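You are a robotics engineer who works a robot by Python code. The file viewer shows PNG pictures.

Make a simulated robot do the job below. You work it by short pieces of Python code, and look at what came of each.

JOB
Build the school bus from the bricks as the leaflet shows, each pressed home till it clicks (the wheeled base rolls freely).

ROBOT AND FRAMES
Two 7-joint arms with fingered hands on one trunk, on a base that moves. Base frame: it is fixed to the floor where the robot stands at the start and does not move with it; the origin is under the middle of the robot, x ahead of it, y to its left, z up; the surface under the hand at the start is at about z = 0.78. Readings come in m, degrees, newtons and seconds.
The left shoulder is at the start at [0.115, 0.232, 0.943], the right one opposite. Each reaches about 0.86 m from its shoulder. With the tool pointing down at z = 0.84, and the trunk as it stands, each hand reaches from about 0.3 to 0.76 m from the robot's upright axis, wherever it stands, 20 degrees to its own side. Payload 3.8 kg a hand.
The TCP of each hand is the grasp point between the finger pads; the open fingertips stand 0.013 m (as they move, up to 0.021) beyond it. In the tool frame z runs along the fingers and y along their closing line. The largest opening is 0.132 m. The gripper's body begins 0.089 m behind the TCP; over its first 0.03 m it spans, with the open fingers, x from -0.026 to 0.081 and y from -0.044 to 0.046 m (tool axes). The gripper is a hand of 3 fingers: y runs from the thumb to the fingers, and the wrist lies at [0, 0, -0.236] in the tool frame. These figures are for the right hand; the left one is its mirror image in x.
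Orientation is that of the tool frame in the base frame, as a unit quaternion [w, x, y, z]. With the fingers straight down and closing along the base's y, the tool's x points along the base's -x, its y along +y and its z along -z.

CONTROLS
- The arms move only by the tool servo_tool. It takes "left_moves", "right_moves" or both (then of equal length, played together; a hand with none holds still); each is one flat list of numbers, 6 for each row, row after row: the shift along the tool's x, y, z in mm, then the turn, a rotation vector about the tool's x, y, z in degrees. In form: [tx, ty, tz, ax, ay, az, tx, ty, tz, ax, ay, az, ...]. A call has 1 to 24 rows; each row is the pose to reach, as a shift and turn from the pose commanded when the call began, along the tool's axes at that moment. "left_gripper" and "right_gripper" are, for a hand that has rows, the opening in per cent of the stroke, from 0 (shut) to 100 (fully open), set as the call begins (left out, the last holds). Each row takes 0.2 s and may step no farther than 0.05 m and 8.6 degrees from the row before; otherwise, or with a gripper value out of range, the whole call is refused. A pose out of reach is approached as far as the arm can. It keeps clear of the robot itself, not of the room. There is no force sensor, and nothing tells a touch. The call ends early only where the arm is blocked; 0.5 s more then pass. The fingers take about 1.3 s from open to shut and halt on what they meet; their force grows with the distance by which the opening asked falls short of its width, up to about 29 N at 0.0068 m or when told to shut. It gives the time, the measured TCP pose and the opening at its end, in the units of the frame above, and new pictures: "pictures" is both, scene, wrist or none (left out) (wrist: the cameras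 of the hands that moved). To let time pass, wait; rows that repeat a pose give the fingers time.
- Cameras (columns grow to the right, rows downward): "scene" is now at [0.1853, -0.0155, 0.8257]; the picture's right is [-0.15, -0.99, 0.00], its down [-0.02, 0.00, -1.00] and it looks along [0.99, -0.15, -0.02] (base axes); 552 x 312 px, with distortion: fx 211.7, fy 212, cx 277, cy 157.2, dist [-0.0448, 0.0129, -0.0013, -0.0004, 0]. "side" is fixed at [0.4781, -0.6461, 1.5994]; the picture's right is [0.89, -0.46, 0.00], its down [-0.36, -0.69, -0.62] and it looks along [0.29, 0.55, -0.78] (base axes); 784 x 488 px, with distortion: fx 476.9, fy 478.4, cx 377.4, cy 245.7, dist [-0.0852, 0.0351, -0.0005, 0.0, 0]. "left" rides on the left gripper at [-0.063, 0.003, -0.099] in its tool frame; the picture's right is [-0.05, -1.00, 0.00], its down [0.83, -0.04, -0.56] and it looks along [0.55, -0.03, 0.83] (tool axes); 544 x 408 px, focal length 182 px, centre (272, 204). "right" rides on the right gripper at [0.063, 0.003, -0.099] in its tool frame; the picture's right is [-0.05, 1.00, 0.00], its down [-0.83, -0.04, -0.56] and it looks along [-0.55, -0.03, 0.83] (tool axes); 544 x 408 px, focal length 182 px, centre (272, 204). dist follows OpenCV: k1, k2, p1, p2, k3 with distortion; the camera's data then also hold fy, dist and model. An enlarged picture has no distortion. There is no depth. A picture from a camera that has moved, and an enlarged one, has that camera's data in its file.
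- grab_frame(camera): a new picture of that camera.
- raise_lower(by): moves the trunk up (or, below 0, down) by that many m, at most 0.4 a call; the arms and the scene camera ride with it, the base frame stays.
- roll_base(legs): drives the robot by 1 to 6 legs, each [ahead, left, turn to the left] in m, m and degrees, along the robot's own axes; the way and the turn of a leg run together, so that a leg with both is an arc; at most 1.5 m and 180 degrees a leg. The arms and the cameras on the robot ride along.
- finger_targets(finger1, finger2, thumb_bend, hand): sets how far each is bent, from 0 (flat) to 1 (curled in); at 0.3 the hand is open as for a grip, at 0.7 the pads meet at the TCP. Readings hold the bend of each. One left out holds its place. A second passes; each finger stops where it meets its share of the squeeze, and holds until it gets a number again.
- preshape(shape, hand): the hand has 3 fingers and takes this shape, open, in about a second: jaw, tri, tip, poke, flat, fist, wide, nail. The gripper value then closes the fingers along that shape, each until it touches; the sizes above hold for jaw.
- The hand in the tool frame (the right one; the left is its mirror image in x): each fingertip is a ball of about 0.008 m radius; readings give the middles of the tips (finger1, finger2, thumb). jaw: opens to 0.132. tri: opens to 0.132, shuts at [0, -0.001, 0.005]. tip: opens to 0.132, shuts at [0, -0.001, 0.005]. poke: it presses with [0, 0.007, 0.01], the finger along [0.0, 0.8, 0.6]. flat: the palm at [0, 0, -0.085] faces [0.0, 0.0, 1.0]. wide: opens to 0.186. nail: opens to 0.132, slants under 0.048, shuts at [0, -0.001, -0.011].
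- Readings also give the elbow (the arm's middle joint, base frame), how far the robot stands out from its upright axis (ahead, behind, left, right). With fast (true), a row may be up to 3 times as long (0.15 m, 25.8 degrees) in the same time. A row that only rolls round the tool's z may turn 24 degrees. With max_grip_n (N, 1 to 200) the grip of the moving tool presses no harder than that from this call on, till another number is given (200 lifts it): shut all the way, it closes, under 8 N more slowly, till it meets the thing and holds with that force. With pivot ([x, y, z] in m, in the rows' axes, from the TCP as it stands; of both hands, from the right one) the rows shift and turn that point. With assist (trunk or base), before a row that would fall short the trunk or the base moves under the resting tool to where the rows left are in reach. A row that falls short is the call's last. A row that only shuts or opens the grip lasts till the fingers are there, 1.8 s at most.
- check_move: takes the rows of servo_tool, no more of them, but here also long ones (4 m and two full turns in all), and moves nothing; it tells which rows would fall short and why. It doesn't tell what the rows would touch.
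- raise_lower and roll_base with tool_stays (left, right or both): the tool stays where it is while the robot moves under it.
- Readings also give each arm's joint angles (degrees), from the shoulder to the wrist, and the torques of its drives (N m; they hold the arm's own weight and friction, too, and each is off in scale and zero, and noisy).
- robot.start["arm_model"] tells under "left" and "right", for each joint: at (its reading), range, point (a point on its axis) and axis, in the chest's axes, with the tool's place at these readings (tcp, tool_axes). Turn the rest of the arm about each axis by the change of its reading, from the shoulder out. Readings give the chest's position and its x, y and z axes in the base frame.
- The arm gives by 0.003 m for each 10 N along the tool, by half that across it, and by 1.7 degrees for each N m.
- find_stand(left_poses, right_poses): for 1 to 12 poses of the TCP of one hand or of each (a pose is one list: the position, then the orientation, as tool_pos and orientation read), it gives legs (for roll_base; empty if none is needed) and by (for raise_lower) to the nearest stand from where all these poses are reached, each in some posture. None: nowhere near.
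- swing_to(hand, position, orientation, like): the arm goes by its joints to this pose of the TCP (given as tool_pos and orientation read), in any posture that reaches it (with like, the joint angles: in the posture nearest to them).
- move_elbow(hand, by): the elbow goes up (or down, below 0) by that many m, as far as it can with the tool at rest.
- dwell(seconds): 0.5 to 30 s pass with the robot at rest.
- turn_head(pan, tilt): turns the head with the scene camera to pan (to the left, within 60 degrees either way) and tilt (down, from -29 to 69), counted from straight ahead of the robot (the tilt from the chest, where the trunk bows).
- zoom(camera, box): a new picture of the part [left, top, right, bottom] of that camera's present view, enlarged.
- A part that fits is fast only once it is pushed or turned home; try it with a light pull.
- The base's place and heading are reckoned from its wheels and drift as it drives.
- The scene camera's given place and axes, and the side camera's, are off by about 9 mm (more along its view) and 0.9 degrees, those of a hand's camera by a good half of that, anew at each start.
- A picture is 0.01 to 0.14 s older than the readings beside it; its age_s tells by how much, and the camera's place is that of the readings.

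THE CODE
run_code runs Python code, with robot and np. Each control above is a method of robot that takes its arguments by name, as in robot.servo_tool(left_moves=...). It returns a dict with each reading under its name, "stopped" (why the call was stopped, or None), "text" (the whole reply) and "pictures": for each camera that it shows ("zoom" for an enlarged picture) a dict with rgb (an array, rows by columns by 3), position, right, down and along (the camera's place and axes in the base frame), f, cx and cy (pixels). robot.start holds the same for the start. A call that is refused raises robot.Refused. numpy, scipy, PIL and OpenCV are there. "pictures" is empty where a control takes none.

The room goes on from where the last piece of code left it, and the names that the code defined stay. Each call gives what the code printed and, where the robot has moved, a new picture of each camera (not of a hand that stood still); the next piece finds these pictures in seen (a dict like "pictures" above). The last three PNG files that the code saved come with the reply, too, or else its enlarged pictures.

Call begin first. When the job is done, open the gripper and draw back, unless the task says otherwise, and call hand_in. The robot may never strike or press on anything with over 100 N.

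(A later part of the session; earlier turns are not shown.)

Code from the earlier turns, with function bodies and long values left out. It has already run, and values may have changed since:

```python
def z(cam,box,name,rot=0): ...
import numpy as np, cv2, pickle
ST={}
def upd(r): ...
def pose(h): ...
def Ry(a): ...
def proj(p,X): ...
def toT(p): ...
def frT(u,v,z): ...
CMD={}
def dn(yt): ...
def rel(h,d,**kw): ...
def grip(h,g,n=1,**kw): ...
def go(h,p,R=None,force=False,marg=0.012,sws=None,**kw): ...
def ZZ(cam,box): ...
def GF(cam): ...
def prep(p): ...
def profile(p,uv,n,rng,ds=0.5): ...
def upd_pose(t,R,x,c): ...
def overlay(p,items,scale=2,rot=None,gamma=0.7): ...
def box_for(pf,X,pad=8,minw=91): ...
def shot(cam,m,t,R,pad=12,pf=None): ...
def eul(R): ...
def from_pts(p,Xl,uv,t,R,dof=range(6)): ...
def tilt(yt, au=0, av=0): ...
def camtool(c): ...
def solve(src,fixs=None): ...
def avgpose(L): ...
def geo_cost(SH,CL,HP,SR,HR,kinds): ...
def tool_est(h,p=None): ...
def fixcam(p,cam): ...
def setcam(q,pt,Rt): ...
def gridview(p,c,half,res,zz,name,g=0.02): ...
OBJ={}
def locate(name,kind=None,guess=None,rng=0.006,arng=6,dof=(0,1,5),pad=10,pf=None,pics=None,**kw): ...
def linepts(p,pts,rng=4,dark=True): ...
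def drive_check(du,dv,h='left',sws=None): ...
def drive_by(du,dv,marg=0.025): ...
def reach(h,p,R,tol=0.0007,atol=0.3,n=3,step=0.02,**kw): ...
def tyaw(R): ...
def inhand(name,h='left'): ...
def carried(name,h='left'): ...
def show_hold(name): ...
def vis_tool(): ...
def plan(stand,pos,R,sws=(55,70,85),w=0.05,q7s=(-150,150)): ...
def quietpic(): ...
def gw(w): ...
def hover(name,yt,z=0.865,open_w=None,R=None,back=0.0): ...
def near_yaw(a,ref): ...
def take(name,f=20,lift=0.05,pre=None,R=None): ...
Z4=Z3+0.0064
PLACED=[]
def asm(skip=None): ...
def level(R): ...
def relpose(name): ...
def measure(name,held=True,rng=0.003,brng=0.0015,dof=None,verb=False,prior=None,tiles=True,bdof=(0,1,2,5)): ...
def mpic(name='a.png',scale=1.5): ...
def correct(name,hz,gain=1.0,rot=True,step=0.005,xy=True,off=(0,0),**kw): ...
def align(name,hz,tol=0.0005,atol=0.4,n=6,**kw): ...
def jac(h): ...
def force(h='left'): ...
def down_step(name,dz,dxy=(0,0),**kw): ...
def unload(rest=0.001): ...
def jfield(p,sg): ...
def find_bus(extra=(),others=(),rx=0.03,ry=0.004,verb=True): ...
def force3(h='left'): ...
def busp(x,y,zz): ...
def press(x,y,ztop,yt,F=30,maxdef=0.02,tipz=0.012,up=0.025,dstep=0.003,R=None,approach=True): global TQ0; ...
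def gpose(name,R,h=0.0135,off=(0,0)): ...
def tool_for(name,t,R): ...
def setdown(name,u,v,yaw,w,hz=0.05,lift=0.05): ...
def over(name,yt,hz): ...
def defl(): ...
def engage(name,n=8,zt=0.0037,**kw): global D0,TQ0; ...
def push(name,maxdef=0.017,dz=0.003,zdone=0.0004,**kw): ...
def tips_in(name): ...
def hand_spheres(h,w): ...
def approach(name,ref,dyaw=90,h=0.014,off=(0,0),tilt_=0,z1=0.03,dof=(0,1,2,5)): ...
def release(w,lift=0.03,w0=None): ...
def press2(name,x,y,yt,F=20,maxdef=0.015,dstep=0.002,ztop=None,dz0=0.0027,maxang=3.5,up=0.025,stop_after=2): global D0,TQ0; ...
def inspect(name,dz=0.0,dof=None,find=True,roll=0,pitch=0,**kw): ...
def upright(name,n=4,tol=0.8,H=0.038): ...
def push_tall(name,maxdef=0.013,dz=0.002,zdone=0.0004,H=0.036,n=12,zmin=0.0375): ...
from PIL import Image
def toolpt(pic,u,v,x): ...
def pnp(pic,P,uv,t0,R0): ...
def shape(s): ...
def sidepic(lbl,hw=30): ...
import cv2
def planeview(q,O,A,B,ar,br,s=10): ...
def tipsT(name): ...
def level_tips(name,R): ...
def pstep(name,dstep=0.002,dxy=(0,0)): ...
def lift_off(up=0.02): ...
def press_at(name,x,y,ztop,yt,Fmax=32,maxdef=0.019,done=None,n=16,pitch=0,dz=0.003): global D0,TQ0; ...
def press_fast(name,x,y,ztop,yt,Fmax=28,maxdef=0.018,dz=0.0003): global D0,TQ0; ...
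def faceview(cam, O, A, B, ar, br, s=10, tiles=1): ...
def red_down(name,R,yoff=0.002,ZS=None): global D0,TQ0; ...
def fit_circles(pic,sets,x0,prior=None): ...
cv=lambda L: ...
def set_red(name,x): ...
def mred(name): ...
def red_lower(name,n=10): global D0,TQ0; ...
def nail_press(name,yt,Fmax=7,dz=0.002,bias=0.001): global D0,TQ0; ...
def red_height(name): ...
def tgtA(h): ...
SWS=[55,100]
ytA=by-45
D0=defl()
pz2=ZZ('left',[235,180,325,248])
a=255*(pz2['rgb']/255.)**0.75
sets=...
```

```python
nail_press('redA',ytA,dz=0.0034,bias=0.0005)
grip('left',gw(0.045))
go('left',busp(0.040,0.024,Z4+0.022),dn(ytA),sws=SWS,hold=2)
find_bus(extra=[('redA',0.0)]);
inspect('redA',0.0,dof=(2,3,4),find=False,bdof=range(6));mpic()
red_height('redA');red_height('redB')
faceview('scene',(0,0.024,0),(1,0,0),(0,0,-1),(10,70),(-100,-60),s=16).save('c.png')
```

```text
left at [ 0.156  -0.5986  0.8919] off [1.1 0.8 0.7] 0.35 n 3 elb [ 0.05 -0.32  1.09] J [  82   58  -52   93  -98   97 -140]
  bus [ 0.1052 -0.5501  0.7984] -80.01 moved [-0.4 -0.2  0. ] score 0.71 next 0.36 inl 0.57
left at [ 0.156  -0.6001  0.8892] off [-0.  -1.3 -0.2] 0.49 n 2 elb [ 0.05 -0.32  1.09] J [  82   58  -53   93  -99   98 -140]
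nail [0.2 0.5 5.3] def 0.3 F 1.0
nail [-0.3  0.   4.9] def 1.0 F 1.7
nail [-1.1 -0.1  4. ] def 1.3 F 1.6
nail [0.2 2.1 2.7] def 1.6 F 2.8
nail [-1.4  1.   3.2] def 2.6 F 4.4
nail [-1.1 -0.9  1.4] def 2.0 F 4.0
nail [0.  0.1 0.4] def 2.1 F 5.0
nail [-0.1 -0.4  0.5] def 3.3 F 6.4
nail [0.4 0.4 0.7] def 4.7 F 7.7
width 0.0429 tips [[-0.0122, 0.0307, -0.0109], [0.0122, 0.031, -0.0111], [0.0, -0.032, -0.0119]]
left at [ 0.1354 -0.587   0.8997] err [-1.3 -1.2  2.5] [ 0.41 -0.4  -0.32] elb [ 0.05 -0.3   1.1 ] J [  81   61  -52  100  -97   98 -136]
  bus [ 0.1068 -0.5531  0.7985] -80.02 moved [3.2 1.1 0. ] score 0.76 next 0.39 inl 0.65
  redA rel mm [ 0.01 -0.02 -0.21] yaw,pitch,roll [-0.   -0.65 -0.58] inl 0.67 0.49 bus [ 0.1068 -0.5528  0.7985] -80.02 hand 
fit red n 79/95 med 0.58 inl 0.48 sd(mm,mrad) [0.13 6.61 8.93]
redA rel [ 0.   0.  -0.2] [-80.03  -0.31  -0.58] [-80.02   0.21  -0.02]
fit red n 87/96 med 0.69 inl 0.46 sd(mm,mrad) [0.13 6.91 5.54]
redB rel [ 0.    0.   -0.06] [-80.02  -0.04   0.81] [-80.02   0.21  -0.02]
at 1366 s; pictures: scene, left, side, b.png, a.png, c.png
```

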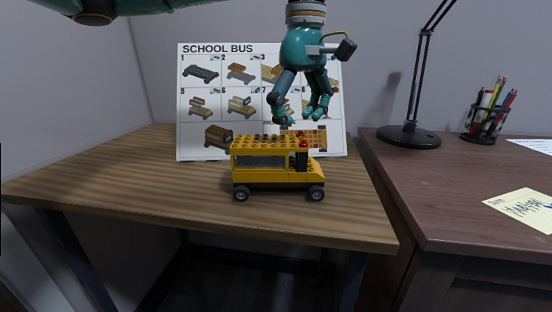

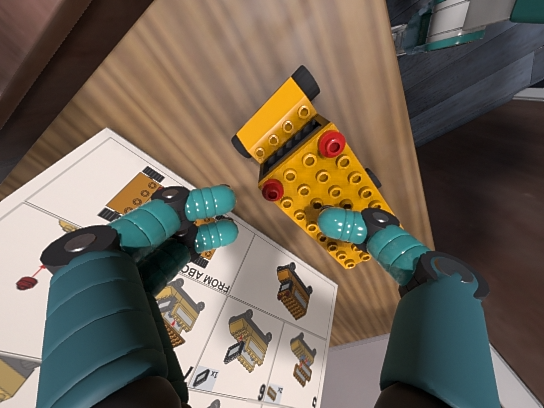

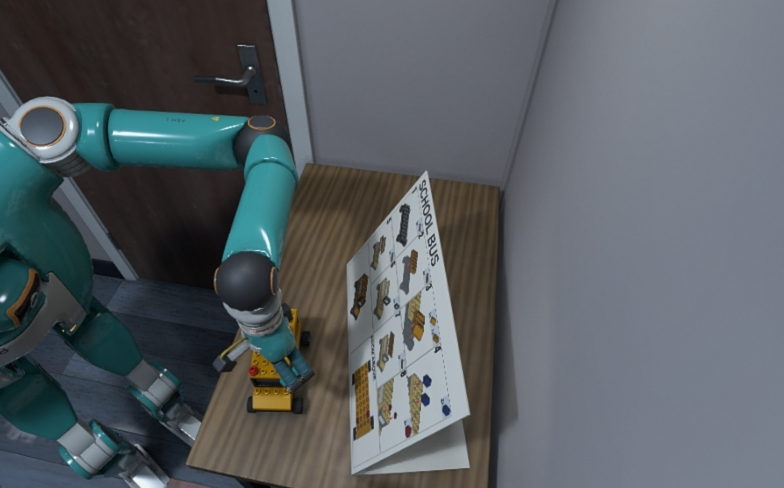

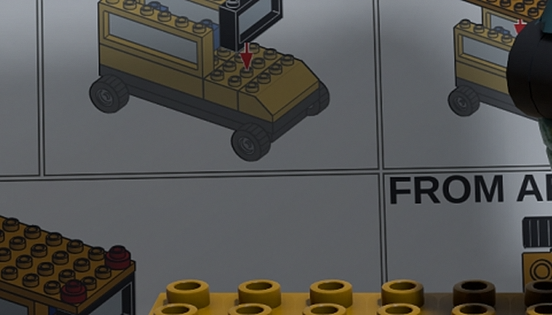

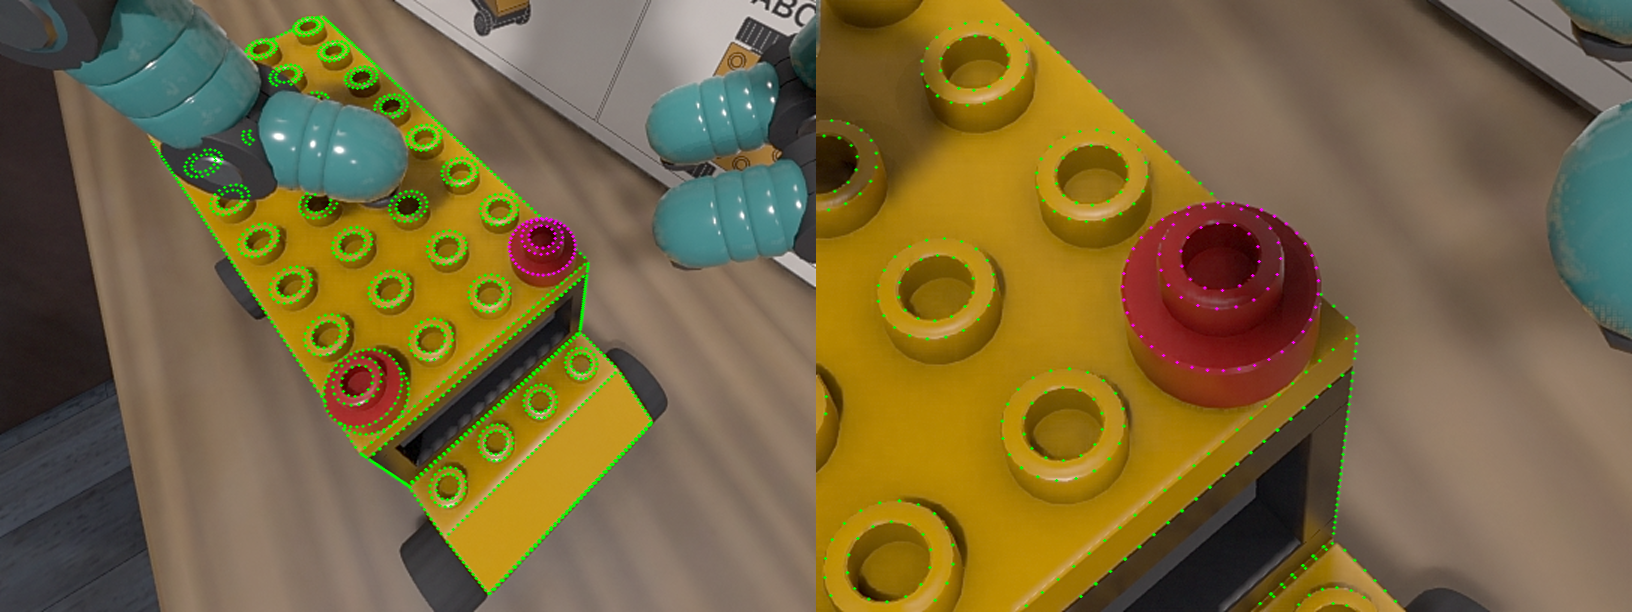

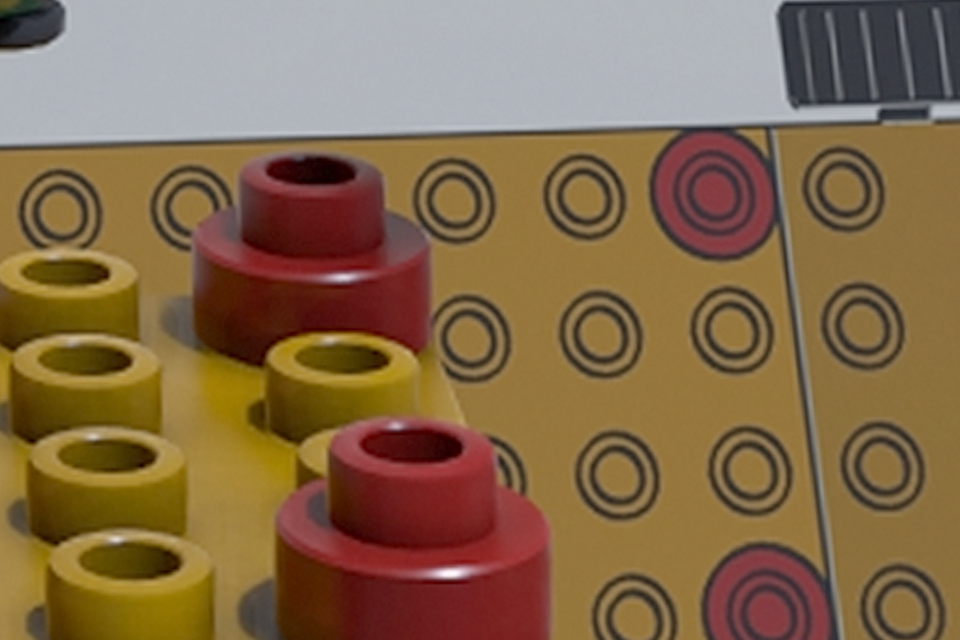

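```python
PLACED.append('redA')
rel('left',[0,0,0.04],step=0.015,sws=SWS)
shape('jaw');grip('left',70,max_grip_n=20)
by=tyaw(OBJ['base'][2])
go('left',busp(0.135,0.0,0.135),dn(by),sws=SWS)
go('left',busp(0.145,0.0,0.06),dn(by),sws=SWS,hold=2)
find_bus()
faceview('left',(0.048,0,0),(0,1,0),(0,0,-1),(-45,45),(-95,0),s=9).save('a.png')
go('left',busp(0.135,0.0,0.135),dn(by),sws=SWS)
go('left',busp(0.0,0.04,0.14),dn(by+90),sws=SWS,grip=100)
go('left',busp(-0.005,0.075,0.10),dn(by+90)@Ry(12),sws=SWS,hold=2)
find_bus()
faceview('left',(0,0.032,0),(-1,0,0),(0,0,-1),(-90,90),(-90,6),s=8,tiles=2).save('b.png')
```

```text
left at [ 0.1333 -0.5865  0.9404] err [-2.7  0.5  3.2] [ 0.38 -0.17 -0.32] elb [ 0.05 -0.31  1.11] J [  84   62  -50  100  -93  102 -136]
jaw None 0.1265
width 0.0914 tips [[-0.0117, 0.0536, 0.0059], [0.0116, 0.0534, 0.0053], [0.0003, -0.0542, 0.0045]]
left at [ 0.1302 -0.685   0.9341] err [0.6 1.  1. ] [ 0.06 -0.1  -0.25] elb [ 0.06 -0.4   1.12] J [ 93  47 -56  87 -96 101 -88]
left at [ 0.13   -0.6983  0.8608] err [-3.1 -0.8  2.8] [ 0.06 -0.1  -0.25] elb [ 0.06 -0.41  1.08] J [  88   43  -60   84 -102   94  -89]
  bus [ 0.105  -0.5531  0.7997] -80.14 moved [ 0.1 -1.8  1.1] score 0.63 next 0.39 inl 0.58
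left at [ 0.1264 -0.6881  0.9339] err [-2.6 -0.5 -0.8] [ 0.06 -0.1  -0.25] elb [ 0.06 -0.4   1.12] J [ 93  47 -57  87 -96 101 -87]
left at [ 0.1448 -0.5467  0.941 ] err [-0.  -0.6  1.3] [-0.28 -0.17 -0.11] elb [ 0.04 -0.27  1.12] J [ 82  68 -49 102 -92 100  -5]
left at [ 0.176  -0.5366  0.8997] err [-2.4  0.2  0. ] [-0.18 -0.03 -0.26] elb [ 0.05 -0.29  1.1 ] J [ 80  64 -50  82 -87 100 -20]
  bus [ 0.1059 -0.5534  0.7985] -80.13 moved [ 0.4  0.8 -1.2] score 0.64 next 0.44 inl 0.57
at 1379 s; pictures: scene, left, side, a.png, b.png
```

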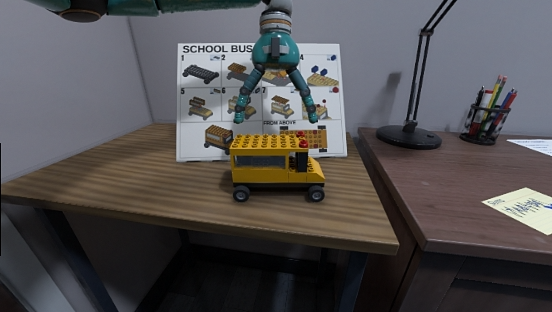

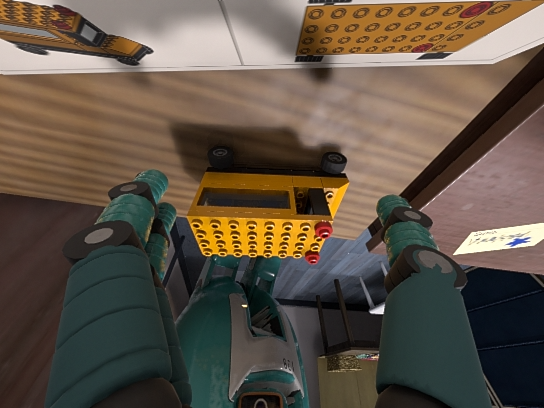

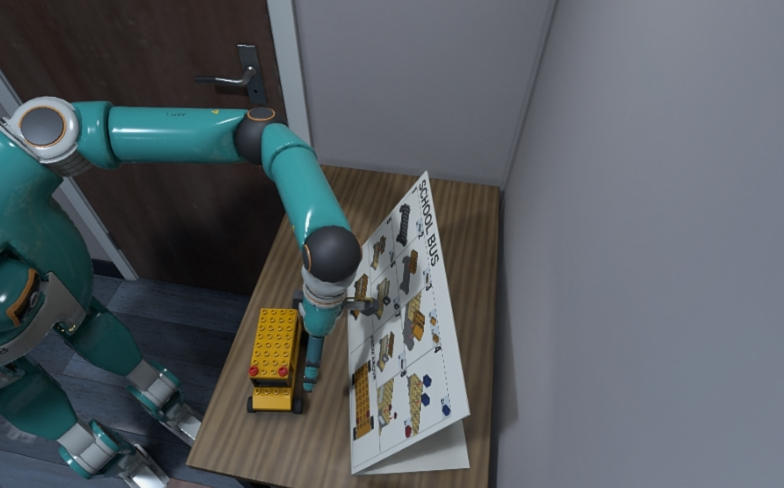

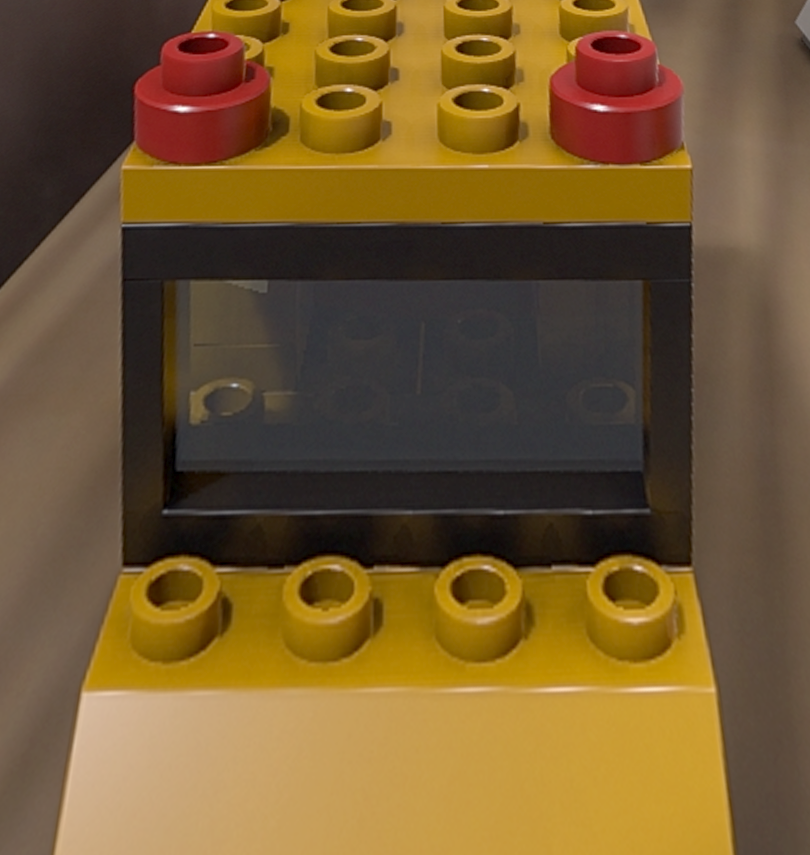

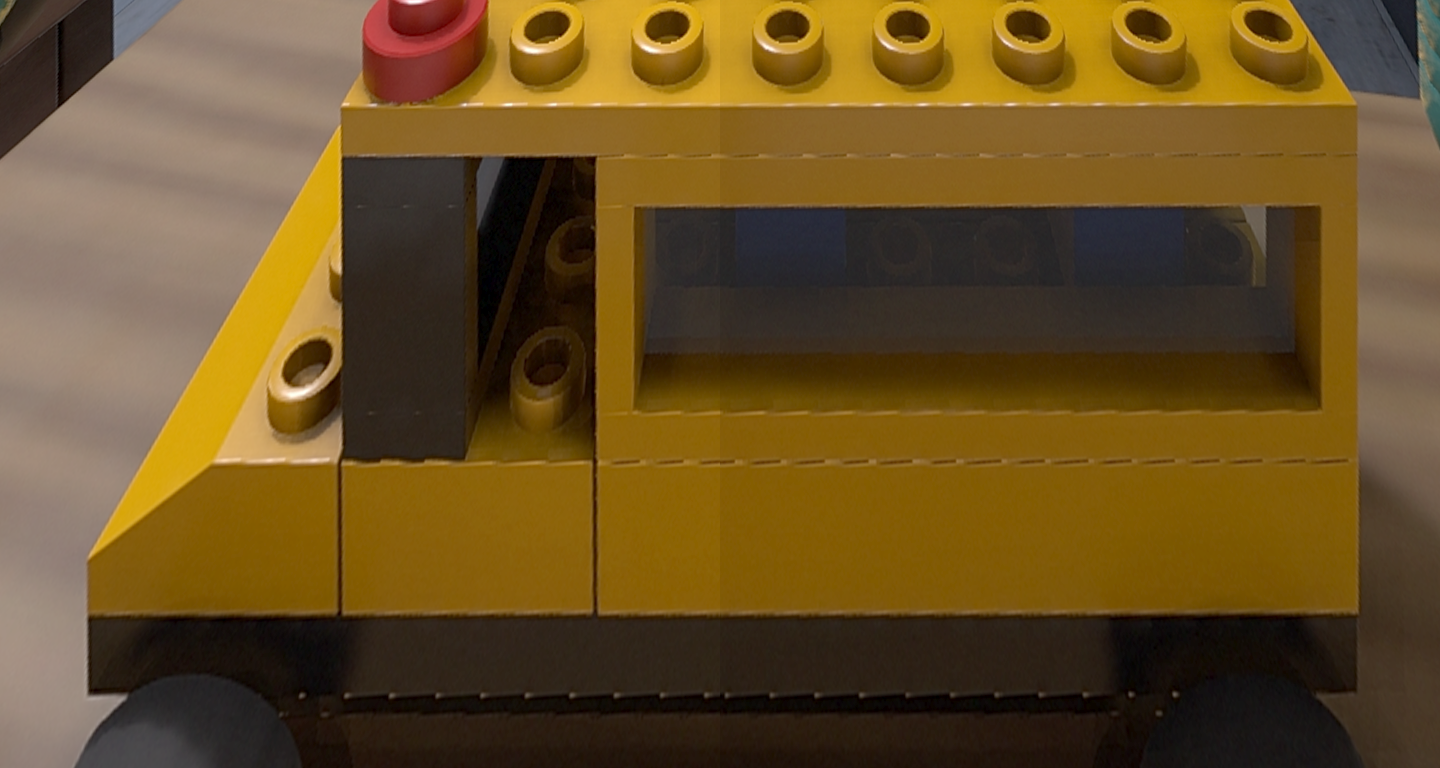

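```python
go('left',busp(-0.005,0.05,0.16),dn(by+90),sws=SWS)
go('left',frT(0.09,-0.55,1.03),dn(0),sws=[55,105],grip=100)
drive_by(-0.16,-0.04)
a1=ZZ('side',[220,280,340,430])['rgb']
upd(robot.dwell(seconds=3))
a2=ZZ('side',[220,280,340,430])['rgb']
sh=cv2.phaseCorrelate(a1.mean(2).astype(np.float32),a2.mean(2).astype(np.float32));print('shift px',sh)
s0=robot.start['pictures']['side']['rgb'];s1=GF('side')['rgb']
Image.fromarray(np.hstack([s0,s1])).save('a.png')
p=GF('scene');c=np.ravel(proj(p,busp(0,0,0.035)))
z('scene',[int(c[0]-52),int(c[1]-34),int(c[0]+52),int(c[1]+30)],'b.png')
print(ST['left_width'],ST['right_width'],toT(pose('left')[0]),toT(pose('right')[0]))
```

```text
left at [ 0.1533 -0.5402  0.9586] err [-1.   0.3  0.1] [-0.03 -0.11 -0.14] elb [ 0.04 -0.27  1.14] J [ 84  69 -48 100 -90 102  -7]
left at [ 0.0893 -0.5517  1.0292] err [-1.6 -1.  -0.8] [ 0.11 -0.04 -0.29] elb [ 0.04 -0.27  1.19] J [ 97  74 -54 110 -78 104  -5]
drive clearances {}
base (np.float64(-0.5785), np.float64(-0.6168), -24.6)
left [-0.0699 -0.5925  1.0287] elb [-0.1244 -0.3082  1.1909]
shift px ((0.0025512379950782815, 0.0004523287260269626), 0.9995228215789795)
0.1314 0.1317 [-0.0704 -0.5925  1.0289] [-0.362  -1.0144  1.0801]
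at 1386 s; pictures: scene, right, left, side, a.png, b.png
```

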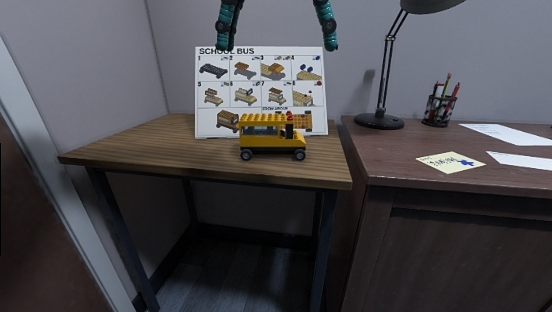

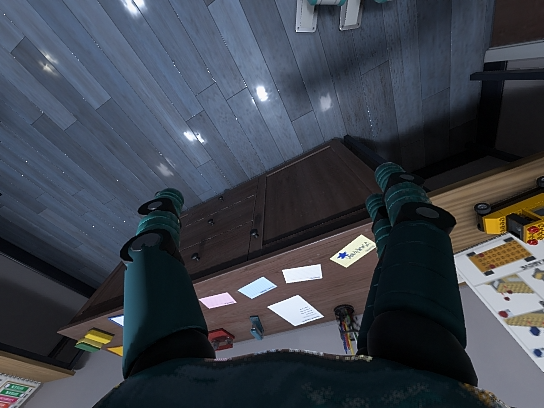

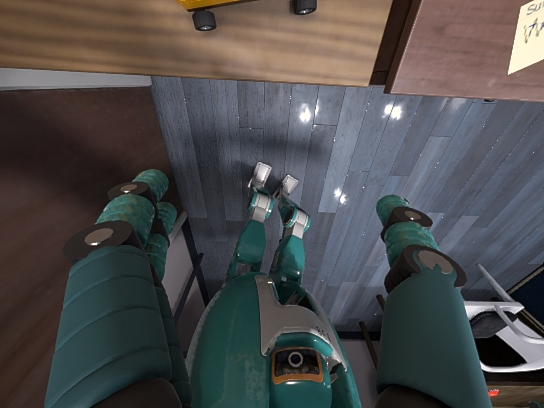

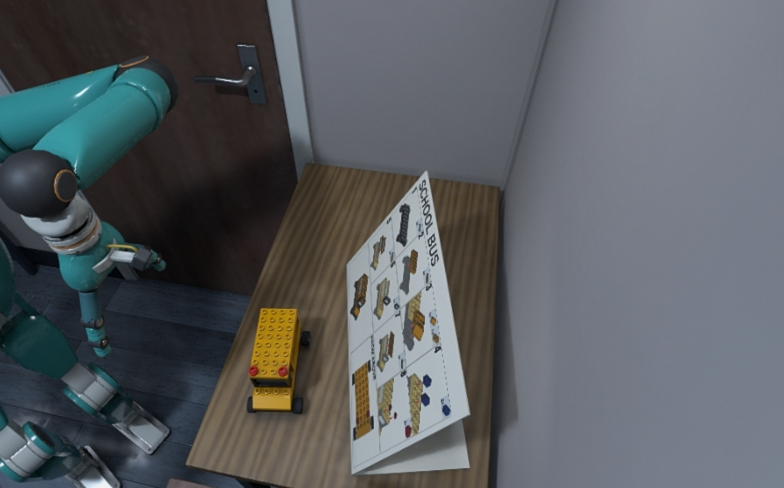

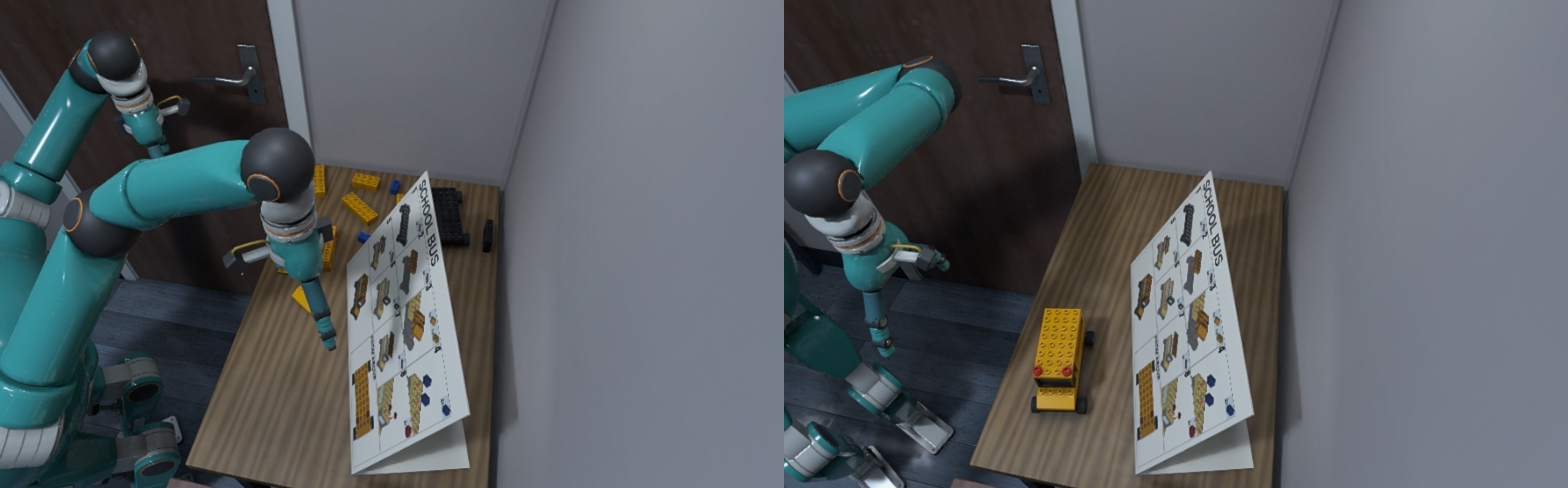

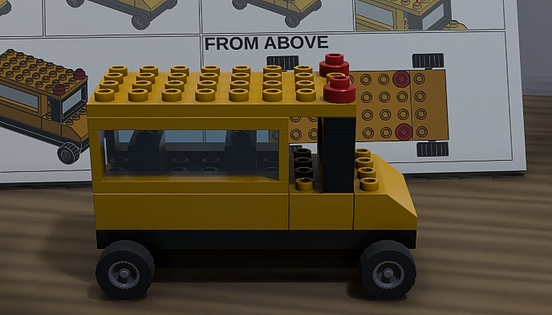

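Request:
hand_in()

```text
Handed in.
```

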